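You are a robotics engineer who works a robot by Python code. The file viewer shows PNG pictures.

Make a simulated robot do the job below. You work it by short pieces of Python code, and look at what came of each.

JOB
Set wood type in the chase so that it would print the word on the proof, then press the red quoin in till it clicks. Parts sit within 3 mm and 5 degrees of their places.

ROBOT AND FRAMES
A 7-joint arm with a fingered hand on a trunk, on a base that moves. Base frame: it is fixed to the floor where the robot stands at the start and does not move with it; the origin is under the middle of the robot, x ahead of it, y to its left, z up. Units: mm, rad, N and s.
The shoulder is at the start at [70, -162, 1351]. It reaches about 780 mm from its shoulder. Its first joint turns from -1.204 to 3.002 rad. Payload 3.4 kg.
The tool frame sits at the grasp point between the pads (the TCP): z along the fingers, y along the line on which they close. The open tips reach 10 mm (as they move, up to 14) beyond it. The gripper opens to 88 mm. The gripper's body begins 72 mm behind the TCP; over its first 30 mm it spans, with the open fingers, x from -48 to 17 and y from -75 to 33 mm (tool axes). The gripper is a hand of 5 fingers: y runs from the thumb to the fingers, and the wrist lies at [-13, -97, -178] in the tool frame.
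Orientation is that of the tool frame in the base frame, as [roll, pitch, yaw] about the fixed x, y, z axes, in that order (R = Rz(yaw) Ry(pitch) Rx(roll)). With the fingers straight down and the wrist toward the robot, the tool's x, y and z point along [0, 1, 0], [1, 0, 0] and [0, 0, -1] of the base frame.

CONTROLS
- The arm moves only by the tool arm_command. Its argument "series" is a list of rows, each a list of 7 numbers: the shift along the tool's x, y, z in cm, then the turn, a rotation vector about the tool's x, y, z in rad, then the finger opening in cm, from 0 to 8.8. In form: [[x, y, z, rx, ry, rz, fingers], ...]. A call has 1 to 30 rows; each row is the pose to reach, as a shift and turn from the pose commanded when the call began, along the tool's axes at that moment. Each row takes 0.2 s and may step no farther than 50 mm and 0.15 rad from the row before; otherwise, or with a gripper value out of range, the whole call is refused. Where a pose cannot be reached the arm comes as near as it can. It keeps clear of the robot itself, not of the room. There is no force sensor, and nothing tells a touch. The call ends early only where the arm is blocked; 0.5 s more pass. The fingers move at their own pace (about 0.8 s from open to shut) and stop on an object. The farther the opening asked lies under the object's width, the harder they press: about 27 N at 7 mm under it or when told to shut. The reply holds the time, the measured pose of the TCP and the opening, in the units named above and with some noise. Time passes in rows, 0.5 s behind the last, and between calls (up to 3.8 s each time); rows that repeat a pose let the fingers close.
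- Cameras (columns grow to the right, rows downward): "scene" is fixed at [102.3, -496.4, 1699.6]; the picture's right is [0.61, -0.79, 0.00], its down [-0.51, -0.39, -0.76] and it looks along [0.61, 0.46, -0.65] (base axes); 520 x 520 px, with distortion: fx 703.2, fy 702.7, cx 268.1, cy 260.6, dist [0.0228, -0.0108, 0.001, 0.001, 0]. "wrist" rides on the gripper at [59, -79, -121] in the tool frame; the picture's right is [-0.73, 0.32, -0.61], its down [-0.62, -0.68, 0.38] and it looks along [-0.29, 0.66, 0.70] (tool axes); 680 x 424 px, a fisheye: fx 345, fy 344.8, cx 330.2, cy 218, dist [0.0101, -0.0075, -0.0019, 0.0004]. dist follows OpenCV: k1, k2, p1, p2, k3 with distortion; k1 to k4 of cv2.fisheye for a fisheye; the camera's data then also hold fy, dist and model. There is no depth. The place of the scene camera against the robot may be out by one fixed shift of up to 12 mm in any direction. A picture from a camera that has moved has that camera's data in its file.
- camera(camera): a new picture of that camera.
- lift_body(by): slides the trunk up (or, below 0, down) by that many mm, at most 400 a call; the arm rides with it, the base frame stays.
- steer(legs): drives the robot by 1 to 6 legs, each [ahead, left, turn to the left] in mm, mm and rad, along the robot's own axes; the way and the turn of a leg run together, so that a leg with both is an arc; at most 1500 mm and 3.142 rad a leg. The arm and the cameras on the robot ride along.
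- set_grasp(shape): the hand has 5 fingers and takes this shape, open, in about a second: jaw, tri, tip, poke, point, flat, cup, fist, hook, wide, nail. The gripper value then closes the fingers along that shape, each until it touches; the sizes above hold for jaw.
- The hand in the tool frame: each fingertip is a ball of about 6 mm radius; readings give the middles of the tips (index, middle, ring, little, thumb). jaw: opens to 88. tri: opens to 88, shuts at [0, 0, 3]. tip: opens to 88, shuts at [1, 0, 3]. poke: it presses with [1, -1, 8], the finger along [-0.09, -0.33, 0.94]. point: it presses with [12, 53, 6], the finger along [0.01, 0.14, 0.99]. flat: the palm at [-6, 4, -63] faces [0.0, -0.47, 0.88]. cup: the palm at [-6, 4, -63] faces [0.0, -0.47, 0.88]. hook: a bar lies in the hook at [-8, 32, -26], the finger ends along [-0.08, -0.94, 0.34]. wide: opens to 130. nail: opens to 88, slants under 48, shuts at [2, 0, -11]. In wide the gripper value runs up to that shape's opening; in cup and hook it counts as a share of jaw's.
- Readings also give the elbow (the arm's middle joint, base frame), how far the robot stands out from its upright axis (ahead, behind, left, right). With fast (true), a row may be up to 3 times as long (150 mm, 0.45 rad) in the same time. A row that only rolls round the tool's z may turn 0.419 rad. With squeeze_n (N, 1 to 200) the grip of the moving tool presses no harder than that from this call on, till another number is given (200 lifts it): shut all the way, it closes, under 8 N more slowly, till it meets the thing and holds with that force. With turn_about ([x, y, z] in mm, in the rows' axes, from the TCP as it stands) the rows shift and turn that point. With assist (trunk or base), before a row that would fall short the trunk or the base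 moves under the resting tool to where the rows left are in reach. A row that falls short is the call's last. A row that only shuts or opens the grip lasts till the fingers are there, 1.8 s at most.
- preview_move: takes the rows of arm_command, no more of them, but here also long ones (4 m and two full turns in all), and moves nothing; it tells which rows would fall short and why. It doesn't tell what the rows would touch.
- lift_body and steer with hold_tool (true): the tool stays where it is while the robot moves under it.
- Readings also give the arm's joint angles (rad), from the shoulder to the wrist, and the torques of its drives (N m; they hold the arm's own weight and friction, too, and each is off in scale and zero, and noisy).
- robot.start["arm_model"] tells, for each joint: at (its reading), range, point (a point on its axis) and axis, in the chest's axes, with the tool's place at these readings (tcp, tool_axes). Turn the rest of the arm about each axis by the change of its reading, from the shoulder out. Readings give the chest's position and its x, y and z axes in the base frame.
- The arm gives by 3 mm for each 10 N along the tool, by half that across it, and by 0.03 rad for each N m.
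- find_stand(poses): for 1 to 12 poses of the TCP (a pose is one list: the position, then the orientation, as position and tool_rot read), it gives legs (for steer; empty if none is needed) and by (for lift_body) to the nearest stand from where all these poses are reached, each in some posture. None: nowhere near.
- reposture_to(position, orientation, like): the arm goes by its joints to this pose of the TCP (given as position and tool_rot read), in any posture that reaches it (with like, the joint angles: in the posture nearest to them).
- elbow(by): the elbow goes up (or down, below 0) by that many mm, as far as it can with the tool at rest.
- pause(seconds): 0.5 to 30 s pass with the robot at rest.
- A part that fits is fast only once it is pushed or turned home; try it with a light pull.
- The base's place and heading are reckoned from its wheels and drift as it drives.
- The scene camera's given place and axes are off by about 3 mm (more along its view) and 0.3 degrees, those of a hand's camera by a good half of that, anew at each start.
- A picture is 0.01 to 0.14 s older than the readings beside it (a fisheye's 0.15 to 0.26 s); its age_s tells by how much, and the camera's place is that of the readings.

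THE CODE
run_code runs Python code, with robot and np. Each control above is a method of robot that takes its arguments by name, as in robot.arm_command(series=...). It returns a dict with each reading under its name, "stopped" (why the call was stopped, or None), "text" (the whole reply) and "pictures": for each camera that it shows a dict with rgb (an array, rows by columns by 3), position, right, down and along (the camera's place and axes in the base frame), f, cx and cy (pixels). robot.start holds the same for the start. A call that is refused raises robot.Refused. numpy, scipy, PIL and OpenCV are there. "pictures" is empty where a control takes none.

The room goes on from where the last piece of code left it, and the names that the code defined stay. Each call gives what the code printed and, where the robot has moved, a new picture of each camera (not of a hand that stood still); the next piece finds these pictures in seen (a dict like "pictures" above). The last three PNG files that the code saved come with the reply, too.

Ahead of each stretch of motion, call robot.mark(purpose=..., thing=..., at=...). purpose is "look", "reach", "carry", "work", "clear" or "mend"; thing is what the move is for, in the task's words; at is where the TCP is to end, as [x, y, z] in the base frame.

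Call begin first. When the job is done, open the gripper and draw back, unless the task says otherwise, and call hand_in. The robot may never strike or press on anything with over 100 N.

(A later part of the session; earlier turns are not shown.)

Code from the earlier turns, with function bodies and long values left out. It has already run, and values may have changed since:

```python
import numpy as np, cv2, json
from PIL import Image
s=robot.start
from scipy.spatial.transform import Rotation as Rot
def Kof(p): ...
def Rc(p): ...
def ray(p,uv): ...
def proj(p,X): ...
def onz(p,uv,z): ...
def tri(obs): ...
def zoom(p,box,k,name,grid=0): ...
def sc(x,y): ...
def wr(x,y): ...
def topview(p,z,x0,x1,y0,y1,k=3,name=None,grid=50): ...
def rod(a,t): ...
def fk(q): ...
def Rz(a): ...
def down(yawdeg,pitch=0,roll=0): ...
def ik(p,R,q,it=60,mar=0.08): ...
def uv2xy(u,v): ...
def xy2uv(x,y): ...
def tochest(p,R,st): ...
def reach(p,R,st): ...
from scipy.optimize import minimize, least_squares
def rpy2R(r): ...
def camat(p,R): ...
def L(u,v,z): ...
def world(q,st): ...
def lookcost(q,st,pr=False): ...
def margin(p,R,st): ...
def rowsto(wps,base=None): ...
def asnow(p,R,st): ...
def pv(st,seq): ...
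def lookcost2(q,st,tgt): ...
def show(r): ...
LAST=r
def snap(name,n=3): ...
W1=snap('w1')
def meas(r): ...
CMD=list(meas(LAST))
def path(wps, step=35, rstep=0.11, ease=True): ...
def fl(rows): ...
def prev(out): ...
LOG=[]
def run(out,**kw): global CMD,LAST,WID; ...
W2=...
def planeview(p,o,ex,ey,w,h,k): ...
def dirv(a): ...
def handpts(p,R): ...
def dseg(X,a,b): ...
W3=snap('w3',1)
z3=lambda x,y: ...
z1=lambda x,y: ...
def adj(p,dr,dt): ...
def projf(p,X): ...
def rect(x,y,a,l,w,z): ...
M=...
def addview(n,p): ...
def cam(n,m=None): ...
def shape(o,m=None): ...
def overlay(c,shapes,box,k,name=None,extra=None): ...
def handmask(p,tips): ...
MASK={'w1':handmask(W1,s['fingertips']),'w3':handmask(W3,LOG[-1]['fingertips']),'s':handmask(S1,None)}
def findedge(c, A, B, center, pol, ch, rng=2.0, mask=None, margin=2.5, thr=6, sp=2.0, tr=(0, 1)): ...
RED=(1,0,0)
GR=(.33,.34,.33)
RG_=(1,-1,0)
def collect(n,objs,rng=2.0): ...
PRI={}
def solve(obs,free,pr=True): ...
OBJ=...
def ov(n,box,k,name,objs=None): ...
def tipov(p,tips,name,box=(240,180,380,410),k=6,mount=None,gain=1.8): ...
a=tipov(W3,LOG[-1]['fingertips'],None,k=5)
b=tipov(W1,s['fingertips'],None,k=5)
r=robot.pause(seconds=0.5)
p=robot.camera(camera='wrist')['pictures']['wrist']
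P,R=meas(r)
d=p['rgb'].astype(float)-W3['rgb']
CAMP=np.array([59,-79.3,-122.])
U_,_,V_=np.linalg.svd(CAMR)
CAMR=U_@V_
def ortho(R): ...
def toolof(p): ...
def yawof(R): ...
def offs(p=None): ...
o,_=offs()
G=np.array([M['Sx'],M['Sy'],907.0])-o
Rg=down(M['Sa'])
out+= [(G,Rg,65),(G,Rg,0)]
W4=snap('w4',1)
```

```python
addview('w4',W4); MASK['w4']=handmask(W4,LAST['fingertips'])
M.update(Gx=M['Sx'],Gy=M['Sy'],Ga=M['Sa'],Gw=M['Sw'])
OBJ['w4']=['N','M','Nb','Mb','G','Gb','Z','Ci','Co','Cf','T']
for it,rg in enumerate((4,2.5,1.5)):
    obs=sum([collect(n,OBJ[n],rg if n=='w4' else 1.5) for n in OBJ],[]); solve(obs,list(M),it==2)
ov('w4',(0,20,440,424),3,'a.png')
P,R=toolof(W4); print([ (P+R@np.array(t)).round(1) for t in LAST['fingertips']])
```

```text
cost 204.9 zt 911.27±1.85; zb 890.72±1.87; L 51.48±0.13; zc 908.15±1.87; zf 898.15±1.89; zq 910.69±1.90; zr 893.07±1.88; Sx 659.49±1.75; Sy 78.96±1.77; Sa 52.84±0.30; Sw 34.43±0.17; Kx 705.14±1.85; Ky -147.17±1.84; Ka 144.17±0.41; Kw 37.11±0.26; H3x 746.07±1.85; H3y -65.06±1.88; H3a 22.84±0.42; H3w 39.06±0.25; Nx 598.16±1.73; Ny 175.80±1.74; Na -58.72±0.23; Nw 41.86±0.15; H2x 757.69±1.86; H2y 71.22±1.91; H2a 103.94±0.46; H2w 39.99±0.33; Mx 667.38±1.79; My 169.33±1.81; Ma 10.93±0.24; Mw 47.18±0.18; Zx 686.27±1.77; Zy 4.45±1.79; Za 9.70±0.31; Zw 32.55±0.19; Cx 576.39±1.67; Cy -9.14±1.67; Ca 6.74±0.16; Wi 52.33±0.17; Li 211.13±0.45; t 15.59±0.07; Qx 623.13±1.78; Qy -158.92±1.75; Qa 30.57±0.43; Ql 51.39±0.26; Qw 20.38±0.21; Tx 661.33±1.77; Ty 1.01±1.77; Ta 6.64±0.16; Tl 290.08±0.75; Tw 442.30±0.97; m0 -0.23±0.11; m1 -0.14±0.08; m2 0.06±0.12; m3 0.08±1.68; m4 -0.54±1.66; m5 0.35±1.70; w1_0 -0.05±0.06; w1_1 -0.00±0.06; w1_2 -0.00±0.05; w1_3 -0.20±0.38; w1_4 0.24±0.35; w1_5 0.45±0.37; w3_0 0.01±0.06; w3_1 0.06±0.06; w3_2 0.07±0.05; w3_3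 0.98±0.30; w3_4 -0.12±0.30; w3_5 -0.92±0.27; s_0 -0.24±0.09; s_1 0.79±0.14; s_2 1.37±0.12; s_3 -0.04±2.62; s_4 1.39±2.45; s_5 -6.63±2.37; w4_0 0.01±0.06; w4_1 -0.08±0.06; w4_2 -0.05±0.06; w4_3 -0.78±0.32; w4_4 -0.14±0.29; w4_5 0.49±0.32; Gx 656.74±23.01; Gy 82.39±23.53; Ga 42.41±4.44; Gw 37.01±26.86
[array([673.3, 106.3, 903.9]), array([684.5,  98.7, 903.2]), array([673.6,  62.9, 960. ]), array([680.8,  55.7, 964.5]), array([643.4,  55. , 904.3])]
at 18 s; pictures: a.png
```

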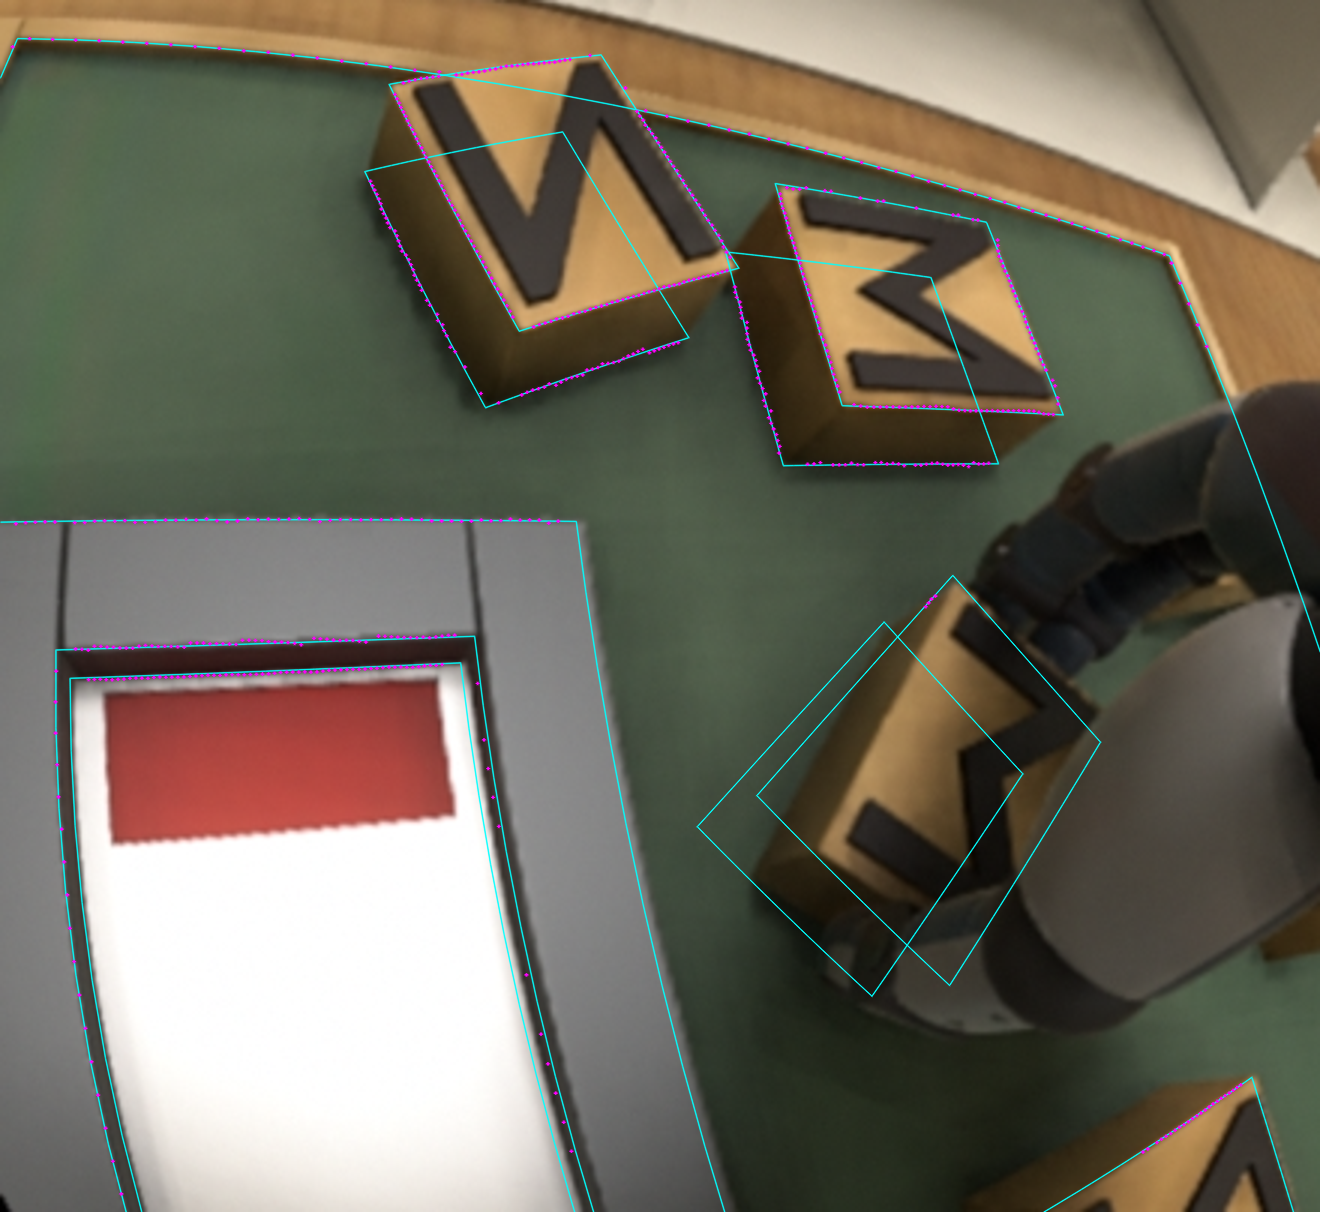

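```python
zz=lambda x,y:(x/3-.5,y/3-.5+20)
c=cam('w4'); print(onz(c,[zz(955,585),zz(818,850),zz(1098,712)],M['zt']).round(1), shape('S').round(1))
print('bottom',onz(c,[zz(752,875),zz(878,635)],M['zb']).round(1))
print('chase outer',onz(c,[zz(583,520),zz(733,1200)],M['zc']).round(1),shape('Co')[0].round(1))
zoom(W4,(0,180,260,424),5,'a.png',20)
```

```text
[[663.4 111.8 911.3]
 [633.1  71.3 911.3]
 [689.1  91.3 911.3]] [[661.3 109.9 911.3]
 [688.8  89.1 911.3]
 [657.7  48.  911.3]
 [630.2  68.8 911.3]]
bottom [[633.1  71.3 890.7]
 [661.6 110.9 890.7]]
chase outer [[604.6 116.4 908.1]
 [615.5  28.6 908.1]] [603.6 116.1 908.1]
at 18 s; pictures: a.png
```

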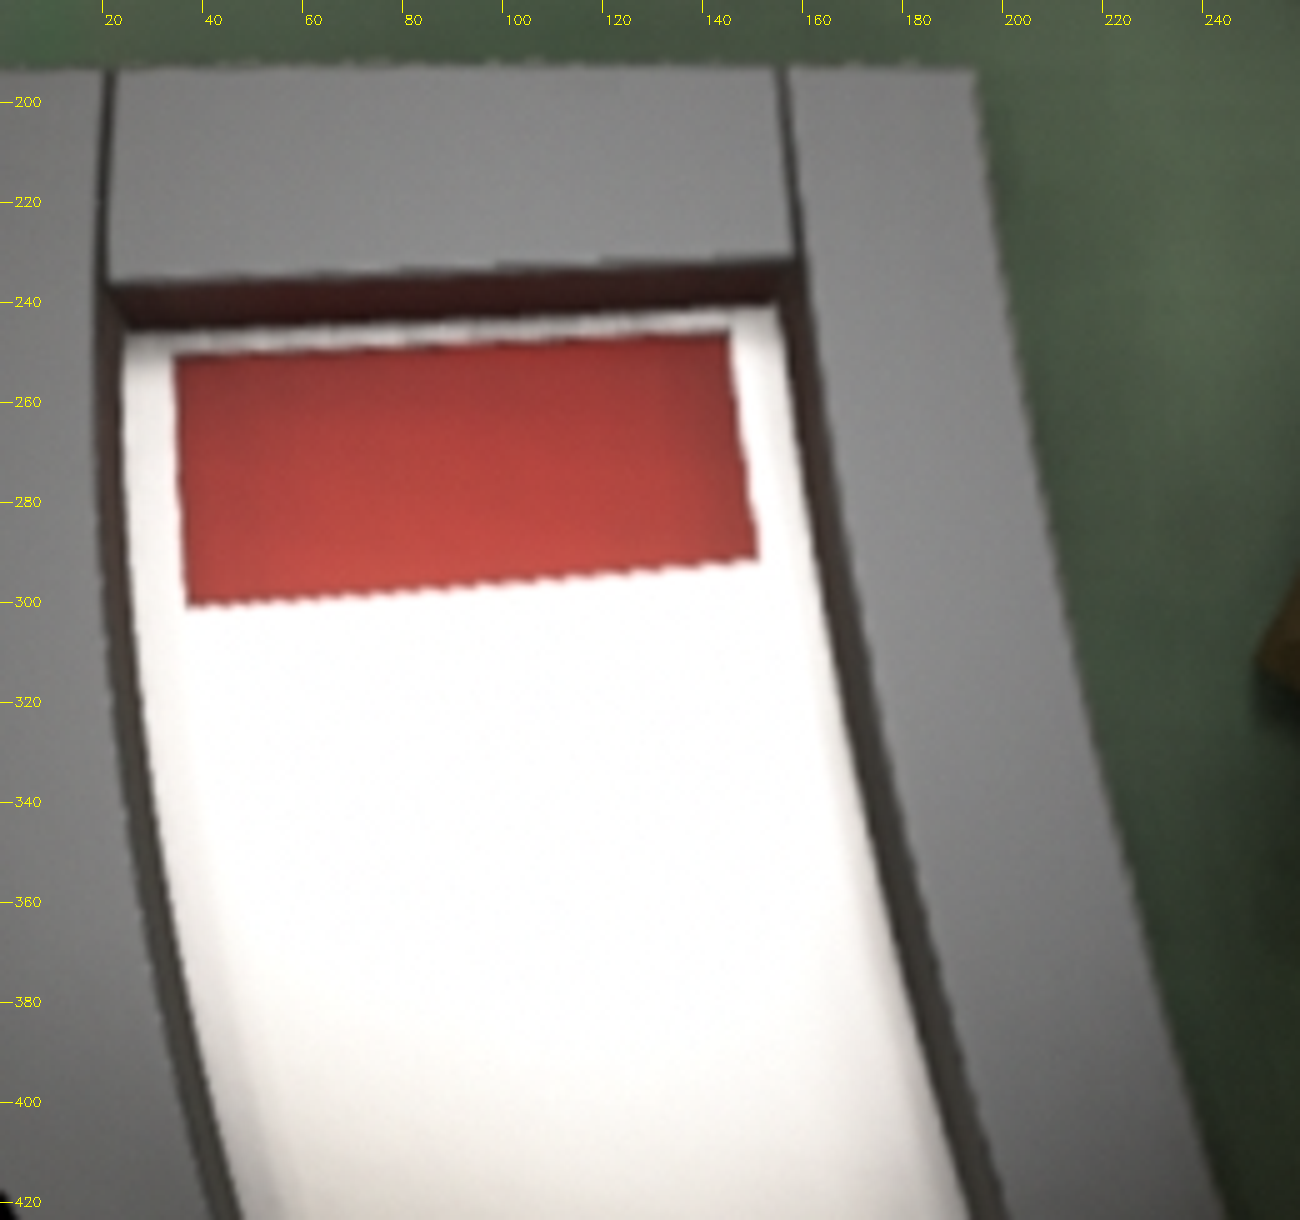

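```python
M.update(Gx=661.1,Gy=81.3,Ga=53.1,Gw=33.5,Wi=53.3,Cx=576.8,bw=0.2,bs=0.2,bf=0.3)
PRI.update(bw=(0.2,0.4),bs=(0.2,0.4),bf=(0.3,0.5))
def collect(n,objs,rng=2.0):
    c=cam(n); obs=[]
    for o in objs:
        edges=range(4)
        if ':' in o: o,e=o.split(':'); edges=[int(x) for x in e]
        Q=shape(o); ce=Q.mean(0)
        for i in edges:
            A,B=Q[i],Q[(i+1)%4]; outn=(A+B)/2-ce; outn/=np.linalg.norm(outn); v=c['position']-(A+B)/2; facing=v@outn/v[2]
            band=-facing*10*c['f']/max(v[2],1)
            bias='bw' if c['model']=='fisheye' else 'bs'
            if o=='T': pol,ch=-1,RED
            elif o=='Ci':
                if 0<band<2.5: continue
                pol,ch=(1 if facing>0 else -1),GR
                if pol==1 and bias=='bw': bias='bf'
            elif o=='Cf':
                if band<2.5: continue
                pol,ch=1,GR
                if bias=='bw': bias='bf'
            elif o=='Co':
                if facing<0.15 and c['model']!='fisheye': continue
                if 0<facing<0.2: continue
                pol,ch=1,(0,0,1)
            elif o.endswith('b'):
                if facing<0.25: continue
                pol,ch=1,RG_; bias=None
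            else: pol,ch=1,RED
            t,U,N=findedge(c,A,B,ce,pol,ch,rng,MASK[n],thr=3 if o.endswith('b') else 5)
            if len(t)>2: obs.append((n,o,i,t,U,N,pol,bias))
    return obs
def solve(obs,free,pr=True):
    def f(x):
        m=dict(M); m.update(zip(free,x)); res=[]; cs={}; sh={}
        for n,o,i,t,U,N,pol,bias in obs:
            if n not in cs: cs[n]=cam(n,m)
            if o not in sh: sh[o]=shape(o,m)
            Q=sh[o]; X=Q[i]+t[:,None]*(Q[(i+1)%4]-Q[i]); e=((projf(cs[n],X)-U)*N).sum(1)-(pol*m[bias] if bias else 0)
            res.append(np.sign(e)*np.sqrt(2*0.4**2*(np.sqrt(1+(e/0.4)**2)-1))/0.3/np.sqrt(max(1,len(t)/3)))
        for k in free:
            if k[0]=='m' and k[1].isdigit(): res.append([m[k]/(0.2 if int(k[1])<3 else 1.8)])
            elif '_' in k and k[0]=='w': res.append([m[k]/(0.08 if int(k[-1])<3 else 0.4)])
            elif k in PRI: res.append([(m[k]-PRI[k][0])/PRI[k][1]])
            else: res.append([(m[k]-M[k])/5])
        return np.concatenate(res)
    r=least_squares(f,[M[k] for k in free],max_nfev=12); M.update(zip(free,map(float,r.x)))
    sd=np.sqrt(np.diag(np.linalg.inv(r.jac.T@r.jac)))
    if pr: print('cost',round(r.cost,1),'; '.join(f'{k} {M[k]:.2f}±{e:.2f}' for k,e in zip(free,sd)))
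MASK['w4']=np.zeros_like(MASK['w4']); cv2.fillPoly(MASK['w4'],[np.array([(270,325),(335,312),(340,285),(365,252),(440,215),(680,150),(680,424),(480,424),(420,345),(330,372),(275,355)])],1)
for it,rg in enumerate((3,2,1.5)):
    obs=sum([collect(n,OBJ[n],rg if n=='w4' else 1.5) for n in OBJ],[]); solve(obs,list(M),it==2)
ov('w4',(0,20,440,424),3,'a.png')
```

```text
cost 168.9 zt 911.81±1.35; zb 890.82±1.36; L 50.88±0.16; zc 909.52±1.36; zf 898.18±1.38; zq 911.48±1.40; zr 893.55±1.38; Sx 659.18±1.14; Sy 79.14±1.15; Sa 52.90±0.29; Sw 33.82±0.19; Kx 704.89±1.21; Ky -146.63±1.20; Ka 144.16±0.40; Kw 36.28±0.29; H3x 745.79±1.21; H3y -64.61±1.23; H3a 22.88±0.42; H3w 38.23±0.28; Nx 597.78±1.18; Ny 175.66±1.15; Na -58.74±0.22; Nw 41.31±0.17; H2x 757.24±1.22; H2y 71.47±1.26; H2a 104.03±0.45; H2w 38.99±0.37; Mx 666.86±1.21; My 169.22±1.19; Ma 10.88±0.23; Mw 46.59±0.20; Zx 686.00±1.15; Zy 4.82±1.16; Za 9.88±0.28; Zw 32.03±0.21; Cx 576.32±1.09; Cy -8.91±1.09; Ca 6.70±0.14; Wi 52.78±0.16; Li 210.99±0.40; t 14.92±0.09; Qx 622.93±1.17; Qy -158.44±1.14; Qa 30.59±0.43; Ql 50.53±0.28; Qw 19.68±0.24; Tx 661.32±1.15; Ty 1.34±1.15; Ta 6.64±0.15; Tl 290.69±0.68; Tw 442.54±0.85; m0 -0.17±0.10; m1 -0.05±0.08; m2 0.11±0.11; m3 -0.50±1.19; m4 -0.60±1.13; m5 0.07±1.20; w1_0 -0.06±0.06; w1_1 -0.03±0.06; w1_2 -0.09±0.05; w1_3 -0.18±0.37; w1_4 0.06±0.34; w1_5 0.46±0.36; w3_0 -0.01±0.06; w3_1 0.01±0.06; w3_2 -0.04±0.05; w3_3 1.30±0.29; w3_4 -0.21±0.29; w3_5 -0.85±0.27; s_0 -0.31±0.09; s_1 0.81±0.12; s_2 1.33±0.11; s_3 -0.95±2.21; s_4 -0.09±2.00; s_5 -5.67±2.00; w4_0 0.04±0.05; w4_1 0.01±0.06; w4_2 0.14±0.05; w4_3 -1.15±0.31; w4_4 0.12±0.29; w4_5 0.39±0.30; Gx 660.97±2.05; Gy 81.58±1.72; Ga 53.12±0.28; Gw 33.82±4.50; bw 0.31±0.06; bs 0.27±0.04; bf -0.03±0.13
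at 18 s; pictures: a.png
```

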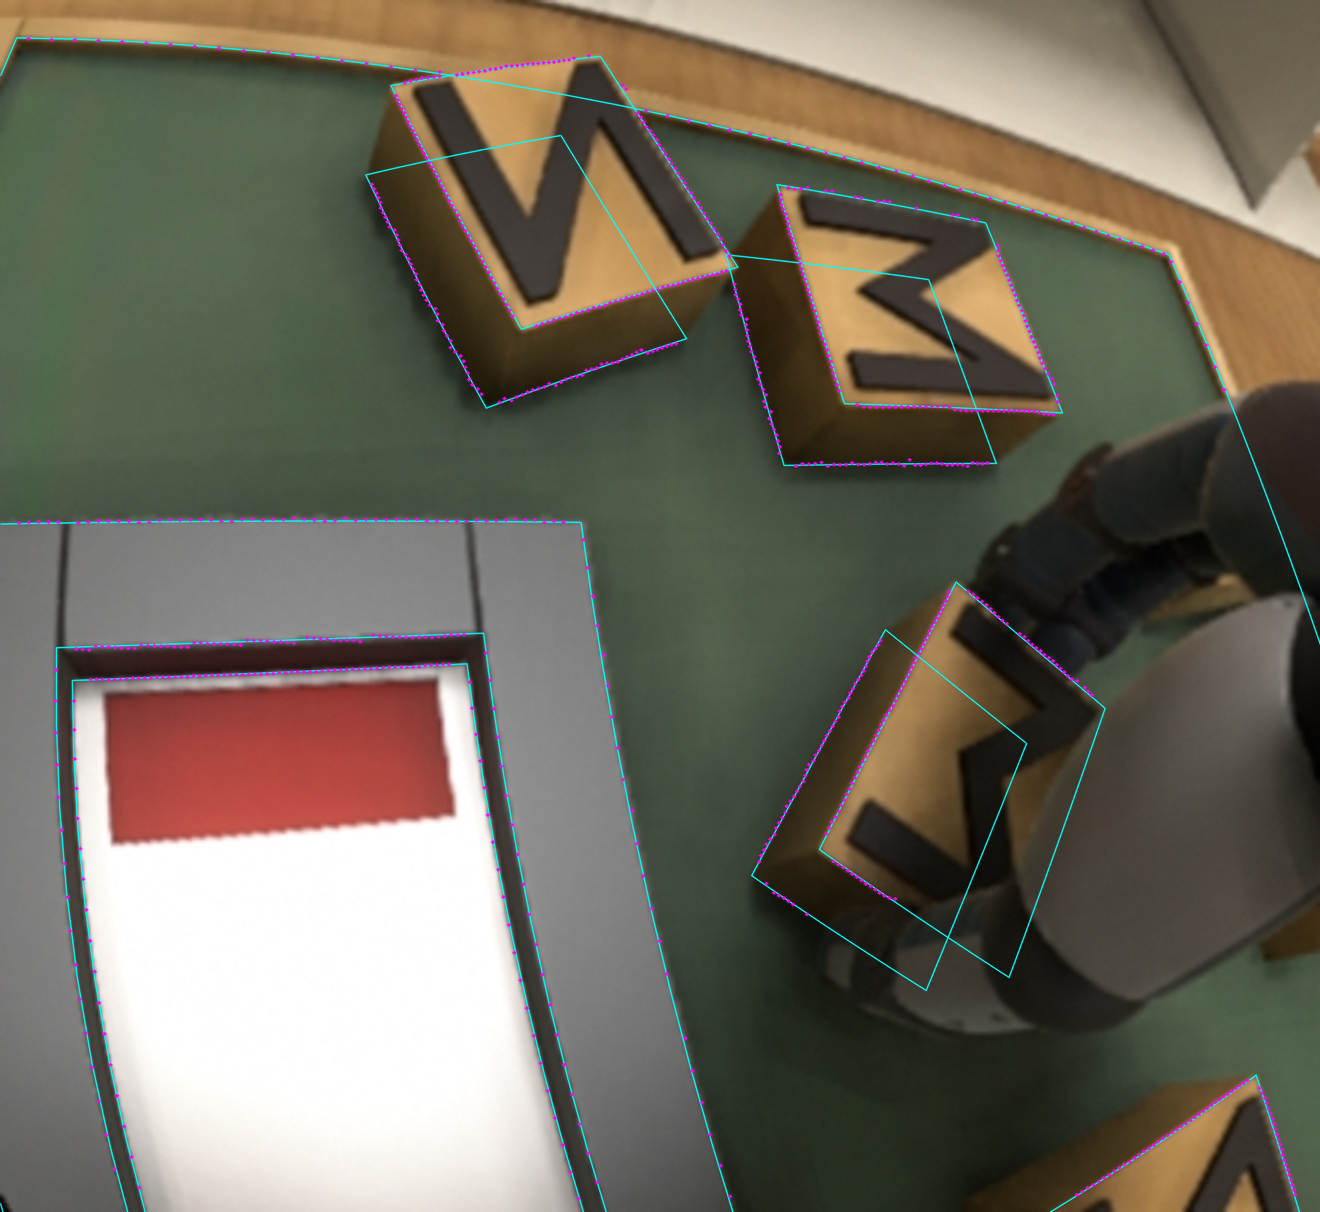

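```python
import re,inspect
SIG=[0.12,0.9]
def solve(obs,free,pr=True):
    def f(x):
        m=dict(M); m.update(zip(free,x)); res=[]; cs={}; sh={}
        for n,o,i,t,U,N,pol,bias in obs:
            if n not in cs: cs[n]=cam(n,m)
            if o not in sh: sh[o]=shape(o,m)
            Q=sh[o]; X=Q[i]+t[:,None]*(Q[(i+1)%4]-Q[i]); e=((projf(cs[n],X)-U)*N).sum(1)-(pol*m[bias] if bias else 0)
            res.append(np.sign(e)*np.sqrt(2*0.4**2*(np.sqrt(1+(e/0.4)**2)-1))/0.3/np.sqrt(max(1,len(t)/3)))
        for k in free:
            if k in PRI: res.append([(m[k]-PRI[k][0])/PRI[k][1]])
            elif k[0]=='m' and k[1].isdigit(): res.append([m[k]/(0.2 if int(k[1])<3 else 1.8)])
            elif '_' in k and k[0]=='w': res.append([m[k]/(SIG[0] if int(k[-1])<3 else SIG[1])])
            else: res.append([(m[k]-M[k])/20])
        return np.concatenate(res)
    r=least_squares(f,[M[k] for k in free],max_nfev=12); M.update(zip(free,map(float,r.x)))
    sd=np.sqrt(np.diag(np.linalg.inv(r.jac.T@r.jac)))
    if pr: print('cost',round(r.cost,1),'; '.join(f'{k} {M[k]:.2f}±{e:.2f}' for k,e in zip(free,sd)))
PRI['Gw']=(33.6,0.2)
for it in range(2):
    obs=sum([collect(n,OBJ[n],1.5) for n in OBJ],[]); solve(obs,list(M),it==1)
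def cuv(u,v,z): return np.array([M['Cx'],M['Cy'],z])+u*dirv(M['Ca'])+v*dirv(M['Ca']+90)
def touv(X): d=np.array(X)-[M['Cx'],M['Cy'],0]; return np.array([d@dirv(M['Ca']),d@dirv(M['Ca']+90),d[...,2]]).T
def tooladj(n):
    c=cam(n); d=np.array([M['m%d'%i] for i in range(6)])
    Rm=Rot.from_rotvec(np.radians(d[:3])).as_matrix(); R=ortho(Rc(c))@Rm.T@CAMR.T
    return c['position']-R@(CAMP+CAMR@d[3:]),R
P,R=tooladj('w4'); HB=R.T@(np.array([M['Gx'],M['Gy'],M['zt']])-P); HR=R.T@Rz(np.radians(M['Ga']))
print('tool',P.round(1),yawof(R),'block top centre in tool',HB.round(2),np.degrees(Rot.from_matrix(down(0)@HR).as_rotvec()).round(2),'cmd',CMD[0])
```

```text
cost 153.7 zt 911.74±2.02; zb 890.74±2.06; L 50.90±0.24; zc 909.47±2.03; zf 898.18±2.06; zq 911.39±2.06; zr 893.69±2.07; Sx 659.11±1.88; Sy 78.98±1.83; Sa 52.97±0.31; Sw 33.86±0.22; Kx 705.10±2.00; Ky -146.71±1.92; Ka 144.24±0.42; Kw 36.27±0.32; H3x 745.86±2.04; H3y -64.64±1.91; H3a 22.94±0.44; H3w 38.23±0.31; Nx 597.54±1.86; Ny 175.51±1.91; Na -58.69±0.25; Nw 41.34±0.23; H2x 757.11±2.07; H2y 71.44±1.95; H2a 104.06±0.47; H2w 38.99±0.39; Mx 666.66±1.95; My 169.14±1.95; Ma 10.96±0.26; Mw 46.64±0.26; Zx 686.03±1.91; Zy 4.71±1.82; Za 9.97±0.31; Zw 32.00±0.23; Cx 576.29±1.76; Cy -9.16±1.74; Ca 6.78±0.19; Wi 52.78±0.25; Li 211.03±0.85; t 14.95±0.10; Qx 623.16±1.89; Qy -158.63±1.86; Qa 30.69±0.45; Ql 50.55±0.33; Qw 19.71±0.25; Tx 661.13±1.89; Ty 1.12±1.81; Ta 6.72±0.19; Tl 290.52±1.25; Tw 442.39±1.79; m0 -0.14±0.13; m1 -0.12±0.10; m2 0.06±0.14; m3 -0.20±1.70; m4 -0.42±1.67; m5 0.05±1.71; w1_0 -0.07±0.08; w1_1 -0.05±0.08; w1_2 -0.09±0.07; w1_3 0.01±0.78; w1_4 0.00±0.67; w1_5 0.73±0.77; w3_0 -0.03±0.08; w3_1 -0.06±0.08; w3_2 -0.03±0.07; w3_3 1.51±0.58; w3_4 -0.29±0.59; w3_5 -0.98±0.56; s_0 -0.32±0.10; s_1 0.74±0.16; s_2 1.29±0.13;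 s_3 0.35±3.07; s_4 -0.24±2.53; s_5 -5.63±3.81; w4_0 0.05±0.08; w4_1 0.07±0.08; w4_2 0.15±0.07; w4_3 -1.57±0.64; w4_4 0.18±0.57; w4_5 0.26±0.67; Gx 660.74±1.86; Gy 81.50±1.84; Ga 53.14±0.31; Gw 33.60±0.20; bw 0.30±0.06; bs 0.27±0.04; bf -0.06±0.13
tool [660.6  79.5 905.8] 53.10844140634332 block top centre in tool [ 1.1   1.68 -5.92] [-0.01 -0.19  0.03] cmd [661.64861604  78.62728754 906.02347962]
at 18 s; pictures: none, as the robot has not moved
```

```python
def toolfor(u,v,ztop,dyaw=0):
    Rb=Rz(np.radians(M['Ca']+dyaw)); R=Rb@HR.T; return cuv(u,v,ztop)-R@HB,R
Ph,Rh=toolfor(0,-M['Li']/2+M['Sw']/2+4,M['zc']+8+21)
Rh=down(yawof(Rh)-0.2); Ph=Ph+[0.5,-0.5,0]
p0=CMD[0]; 
out=path([(p0+[0,0,22],CMD[1],0),(p0*0.8+Ph*0.2+[0,0,36],down(45),0),(p0*0.2+Ph*0.8+[0,0,20],down(14),0),(Ph,Rh,0)],step=25)
print(prev(out),[x[0].round(1).tolist() for x in out])
if prev(out).startswith('every'):
    robot.mark(purpose='carry',thing='type Σ',at=(Ph-[0,0,15]).round().tolist())
    run(out); print(LAST['fingertips'],LAST['joint torques']); W5=snap('w5',1); print(offs(W5))
    zoom(W5,(100,60,440,424),3,'a.png')
```

```text
every row is in reach [[661.6, 78.6, 918.9], [659.5, 73.7, 935.9], [649.5, 51.0, 946.4], [640.8, 31.2, 947.3], [632.3, 12.0, 947.3], [623.8, -7.4, 947.3], [615.2, -26.8, 947.3], [606.6, -46.3, 947.3], [598.1, -65.7, 946.6], [589.5, -85.2, 938.0], [585.2, -94.9, 932.6]]
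stopped None | pos [584.  -95.2 933.2] err [-1.2 -0.3  0.6] roterr [-0.17 -0.05  0.17] width 1.1 q [0.747, 1.311, -1.904, 2.155, -0.105, -1.189, 2.225] chest z 1381.1 t 20.9
[[6.9, 7.9, 4.0], [-7.3, 7.9, 3.9], [-20.8, -5.4, -46.7], [-31.4, -6.9, -52.1], [0.1, -7.3, 2.9]] [5.5, 8.76, 2.77, 2.05, -0.32, -0.37, -0.07]
(array([-0.89725341,  0.0294999 ,  0.5766692 ]), array([-0.1043327 , -0.09720039,  0.12149521]))
at 21 s; pictures: scene, wrist, a.png
```

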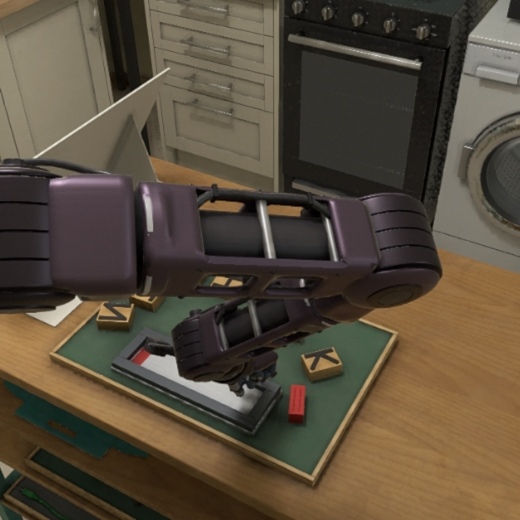

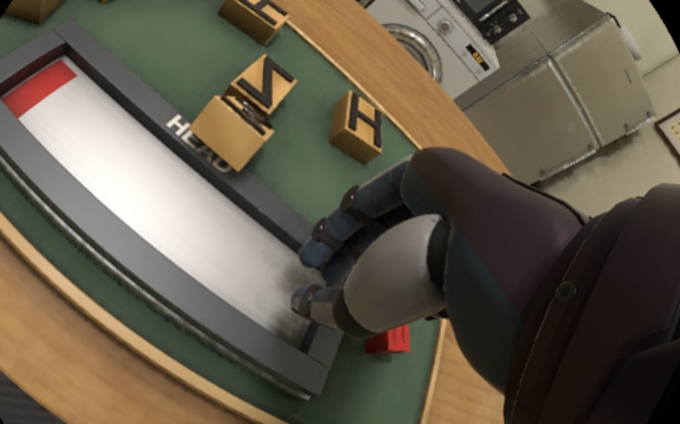

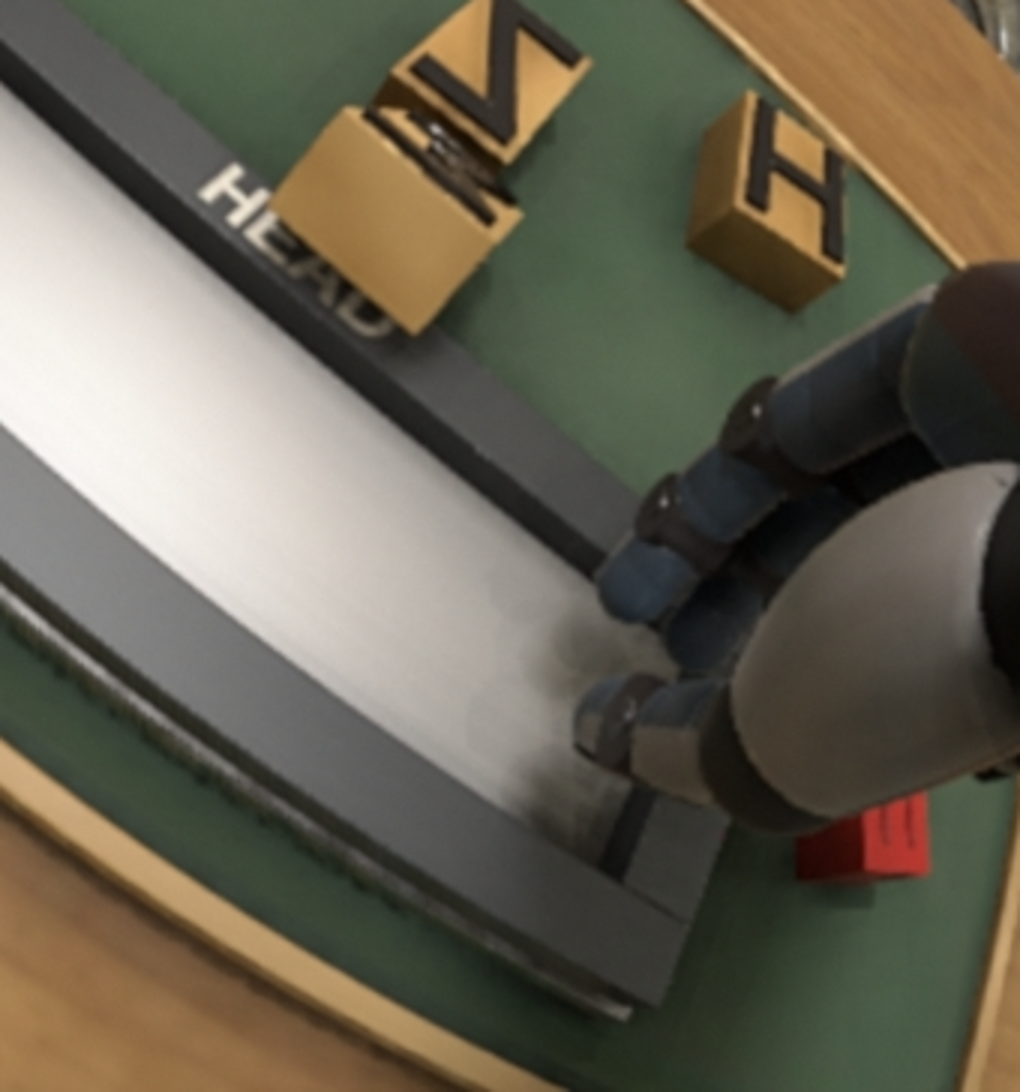

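```python
W5b=snap('w5b',1)
print(W5b['position'],W5['position'],np.abs(W5b['rgb'].astype(float)-W5['rgb']).mean())
zoom(W5b,(150,40,320,200),7,'a.png',10)
S2=robot.camera(camera='scene')['pictures']['scene']; zoom(S2,(90,260,350,450),5,'b.png',20)
print(LOG[-2]['text'])
```

```text
[ 498.5  -45.3 1054.9] [ 498.5  -45.3 1054.9] 3.667161487236404
clock: 18.2
position: [661.3, 79.2, 906.7]
tool_rot: [-3.139, 0.0, 2.5]
width: 44.1
shape: tri
fingertips: [[6.9, 28.8, 2.9], [-6.7, 29.4, 3.6], [-19.5, -6.1, -53.0], [-29.5, -7.6, -57.5], [0.1, -30.2, 2.8]]
joint angles: [1.08, 0.965, -1.986, 1.627, 0.148, -0.473, 1.503]
joint torques: [11.26, 3.71, 4.27, 0.54, -0.07, 0.13, -0.06]
elbow: [592.3, -184.2, 1273.1]
joints allow a turn about the tool's z of: [2.967, -2.094]
trunk travel left (down, up): [-866.0, 74.0]
robot x, y, heading: [151.9, -34.9, 0.707]
stands out: [520.0, 261.0, 261.0, 475.0]
chest position: [152.2, -36.6, 1378.4]
chest axes: [[0.7599, 0.6501, -0.0005], [-0.65, 0.7599, 0.002], [0.0016, -0.0012, 1.0]]
at 21 s; pictures: a.png, b.png
```

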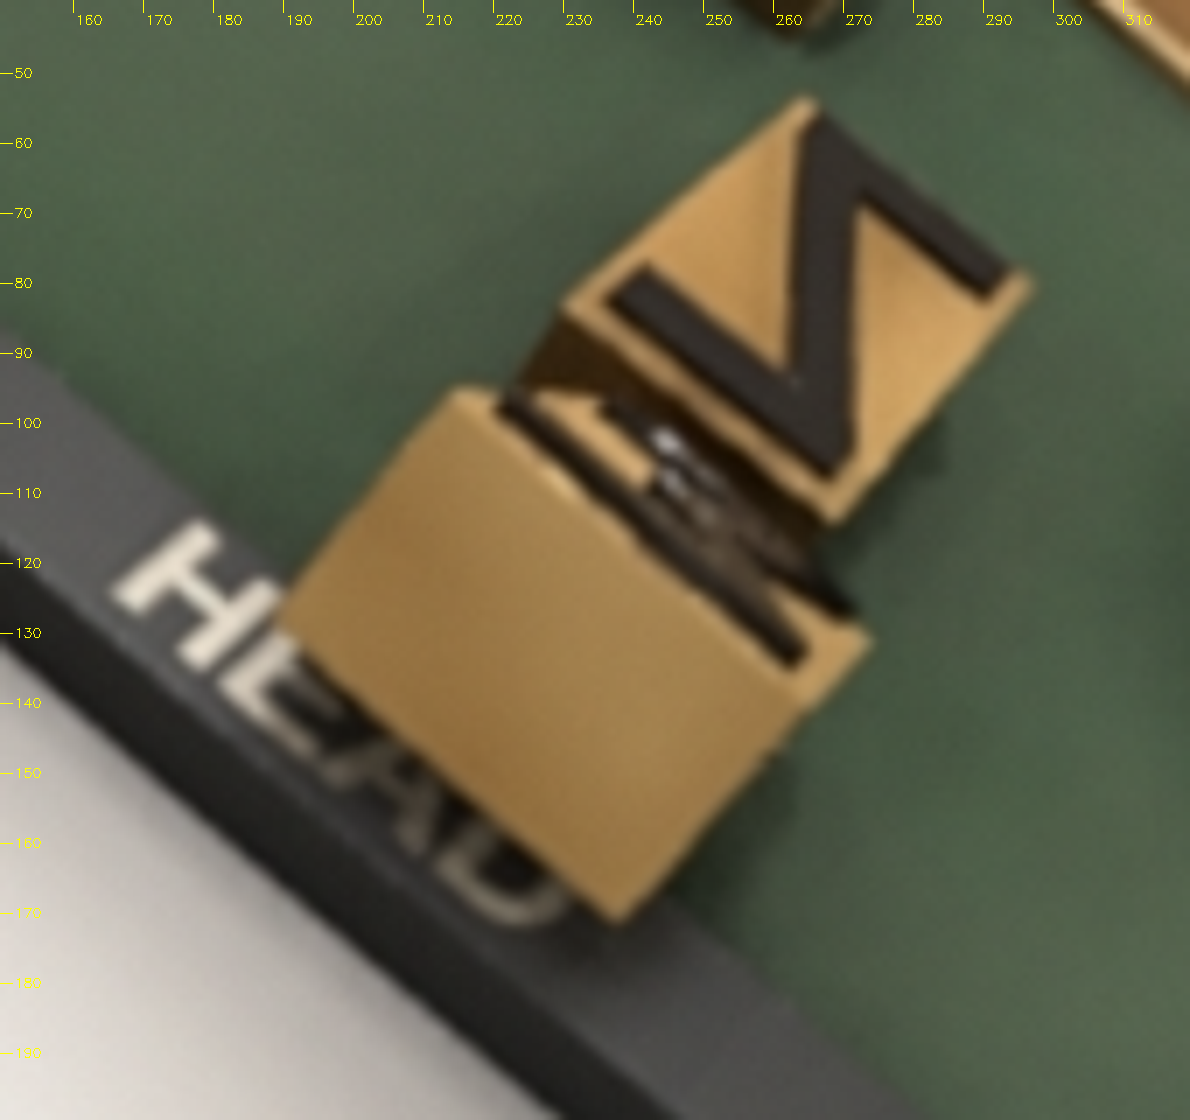

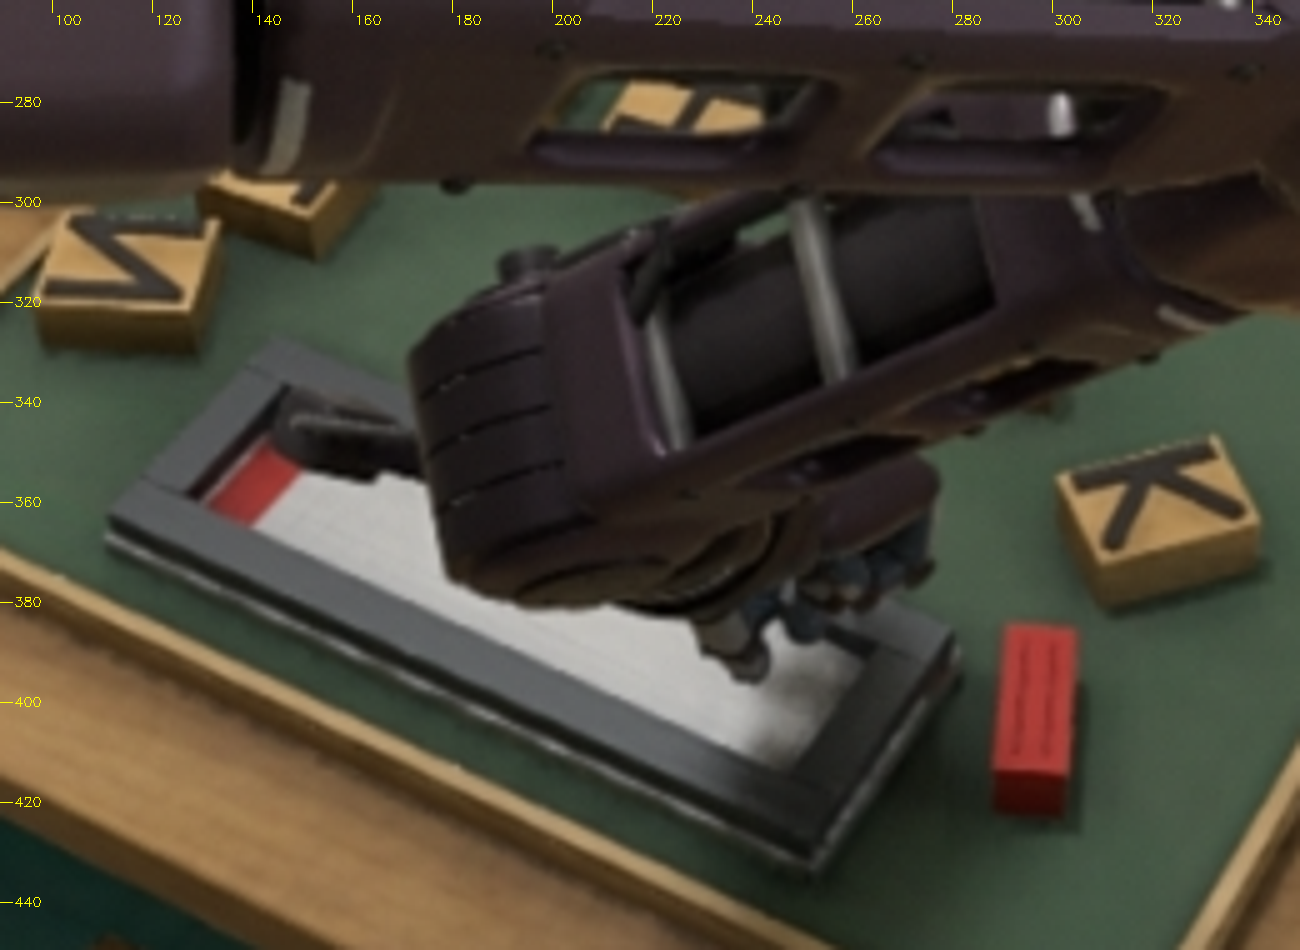

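```python
addview('w5',W5); MASK['w5']=handmask(W5,LAST['fingertips'])
cv2.fillPoly(MASK['w5'],[np.array([(185,128),(213,90),(245,92),(280,130),(238,178)])],1)
OBJ['w5']=['H3','H3b','H2','H2b','Ci','Co','Cf','T']
vk=lambda n:[n+'_%d'%i for i in range(6)]
for it,rg in enumerate((4,2.5,1.5)):
    obs=collect('w5',OBJ['w5'],rg); solve(obs,vk('w5'),it==2)
z7=lambda x,y:(150+x/7-.5,40+y/7-.5)
Lb,Wb,Hb=50.6,33.6,21
loc=np.array([[-Lb/2,Wb/2,0],[-Lb/2,-Wb/2,0],[-Lb/2,-Wb/2,-Hb],[-Lb/2,Wb/2,-Hb],[Lb/2,-Wb/2,0],[Lb/2,Wb/2,0]])
uvs=np.array([z7(455,388),z7(805,710),z7(617,925),z7(272,620),z7(875,640),z7(600,398)])
c=cam('w5')
def fb(x): return ((projf(c,loc@Rot.from_euler('xyz',x[3:],degrees=True).as_matrix().T+x[:3])-uvs)*np.array([1,1,1,1,1,.3])[:,None]).ravel()
r=least_squares(fb,[635,-10,925,0,25,7]); print(r.x.round(1),r.fun.round(1))
def boxpts(x,l=Lb,w=Wb,h=Hb):
    R=Rot.from_euler('xyz',x[3:],degrees=True).as_matrix(); T=rect(0,0,0,l,w,0); return T@R.T+x[:3],(T-[0,0,h])@R.T+x[:3]
T_,B_=boxpts(r.x); print(touv(T_).round(1),touv(B_).round(1)); print('Z',touv(shape('Z')).round(1))
overlay(c,[T_,B_]+[shape(o) for o in ('Z','Zb','H3','H2','Ci','Co','Cf','Q')],(0,0,440,424),3,'a.png')
```

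```text
cost 48.1 w5_0 -0.18±0.04; w5_1 -0.15±0.04; w5_2 0.06±0.03; w5_3 -1.15±0.15; w5_4 -0.88±0.17; w5_5 -1.62±0.11
[ 6.378e+02 -1.100e+01  9.230e+02  5.000e-01  3.450e+01  5.600e+00] [ 0.1  0.5  0.4 -0.4 -0.4  0.  -0.2 -0.1  0.   0.   0.1 -0.2]
[[ 82.1   7.3 908.8]
 [ 81.3 -26.3 908.5]
 [ 39.6 -25.5 937.2]
 [ 40.4   8.1 937.4]] [[ 70.2   7.7 891.5]
 [ 69.4 -25.9 891.2]
 [ 27.7 -25.  919.9]
 [ 28.5   8.5 920.1]]
Z [[135.1  18.2 911.7]
 [136.9 -13.7 911.7]
 [ 86.1 -16.6 911.7]
 [ 84.3  15.4 911.7]]
at 21 s; pictures: a.png
```

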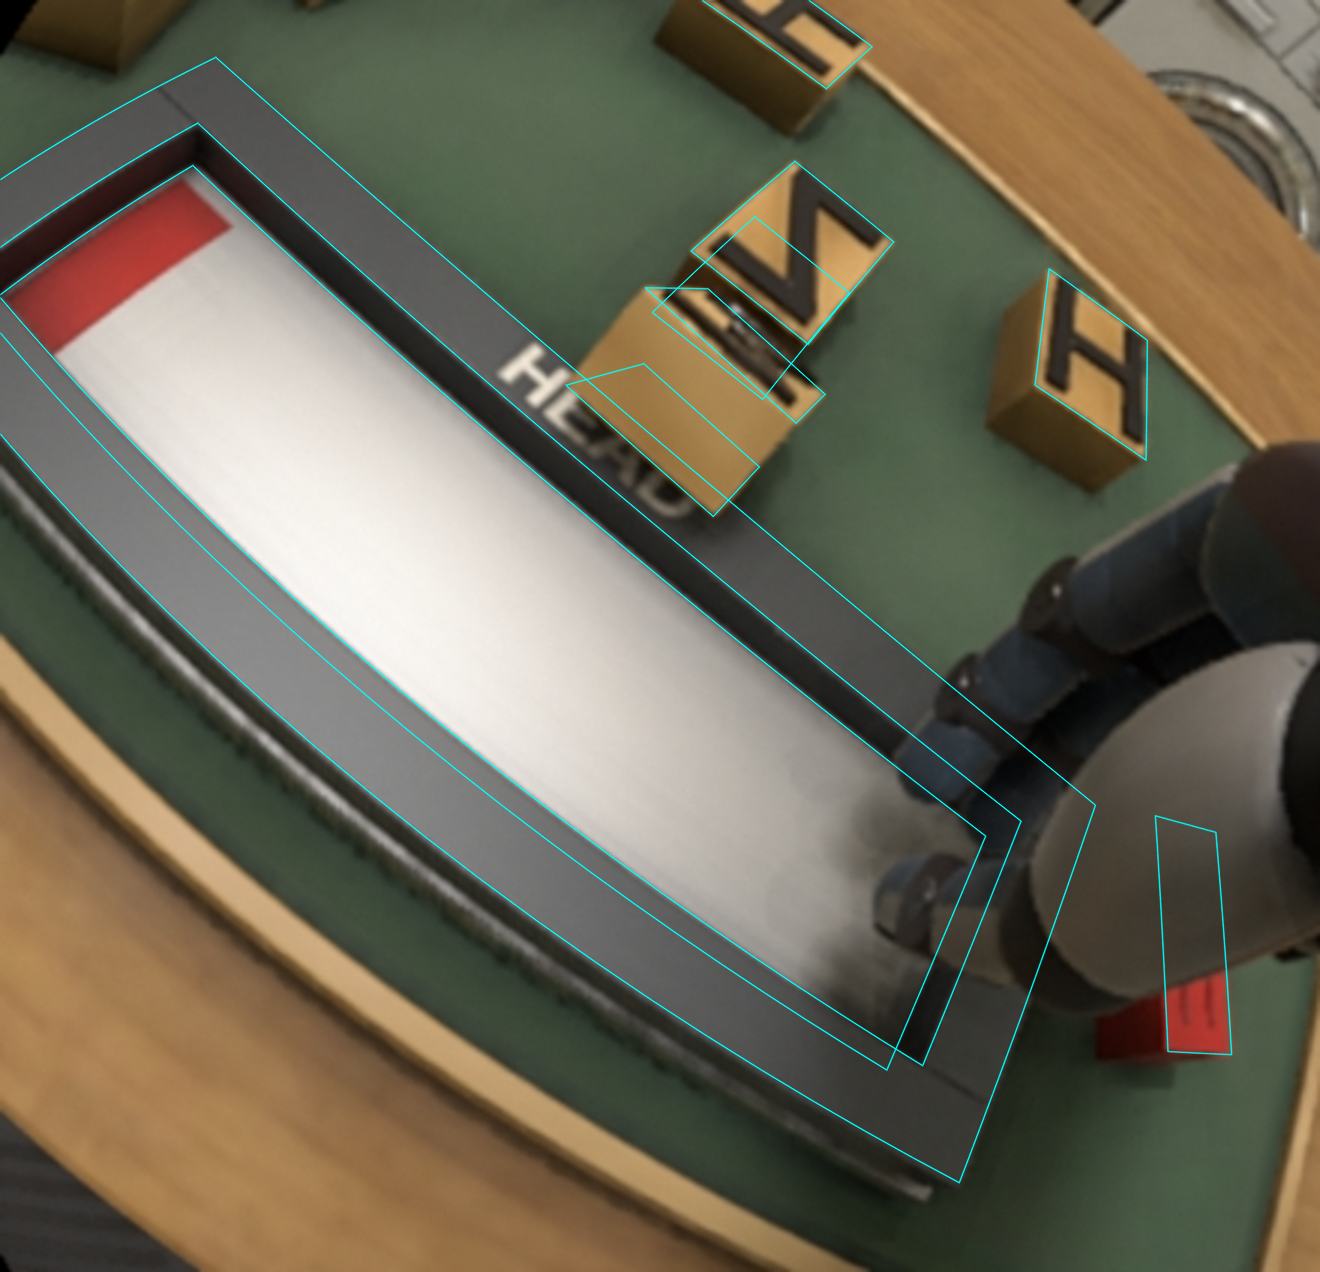

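```python
XS=r.x.copy()
mt=np.array([M['m%d'%i] for i in range(6)])
a=tipov(W4,LOG[-2]['fingertips'],None,box=(240,180,390,380),k=5,mount=mt,gain=2.5); b=tipov(W5,LOG[-1]['fingertips'],None,box=(240,180,390,380),k=5,mount=mt,gain=2.0)
Image.fromarray(np.hstack([a,b])).save('a.png')
print(LOG[-1]['text'])
```

```text
clock: 20.9
position: [584.0, -95.2, 933.2]
tool_rot: [3.141, 0.003, 1.688]
width: 1.1
shape: tri
fingertips: [[6.9, 7.9, 4.0], [-7.3, 7.9, 3.9], [-20.8, -5.4, -46.7], [-31.4, -6.9, -52.1], [0.1, -7.3, 2.9]]
joint angles: [0.747, 1.311, -1.904, 2.155, -0.105, -1.189, 2.225]
joint torques: [5.5, 8.76, 2.77, 2.05, -0.32, -0.37, -0.07]
elbow: [550.3, -291.7, 1293.5]
joints allow a turn about the tool's z of: [0.349, -1.222]
trunk travel left (down, up): [-866.0, 74.0]
robot x, y, heading: [151.9, -34.9, 0.707]
stands out: [326.0, 261.0, 261.0, 524.0]
chest position: [153.9, -36.7, 1381.1]
chest axes: [[0.7599, 0.6501, 0.0], [-0.6501, 0.7599, 0.0022], [0.0014, -0.0017, 1.0]]
at 21 s; pictures: a.png
```

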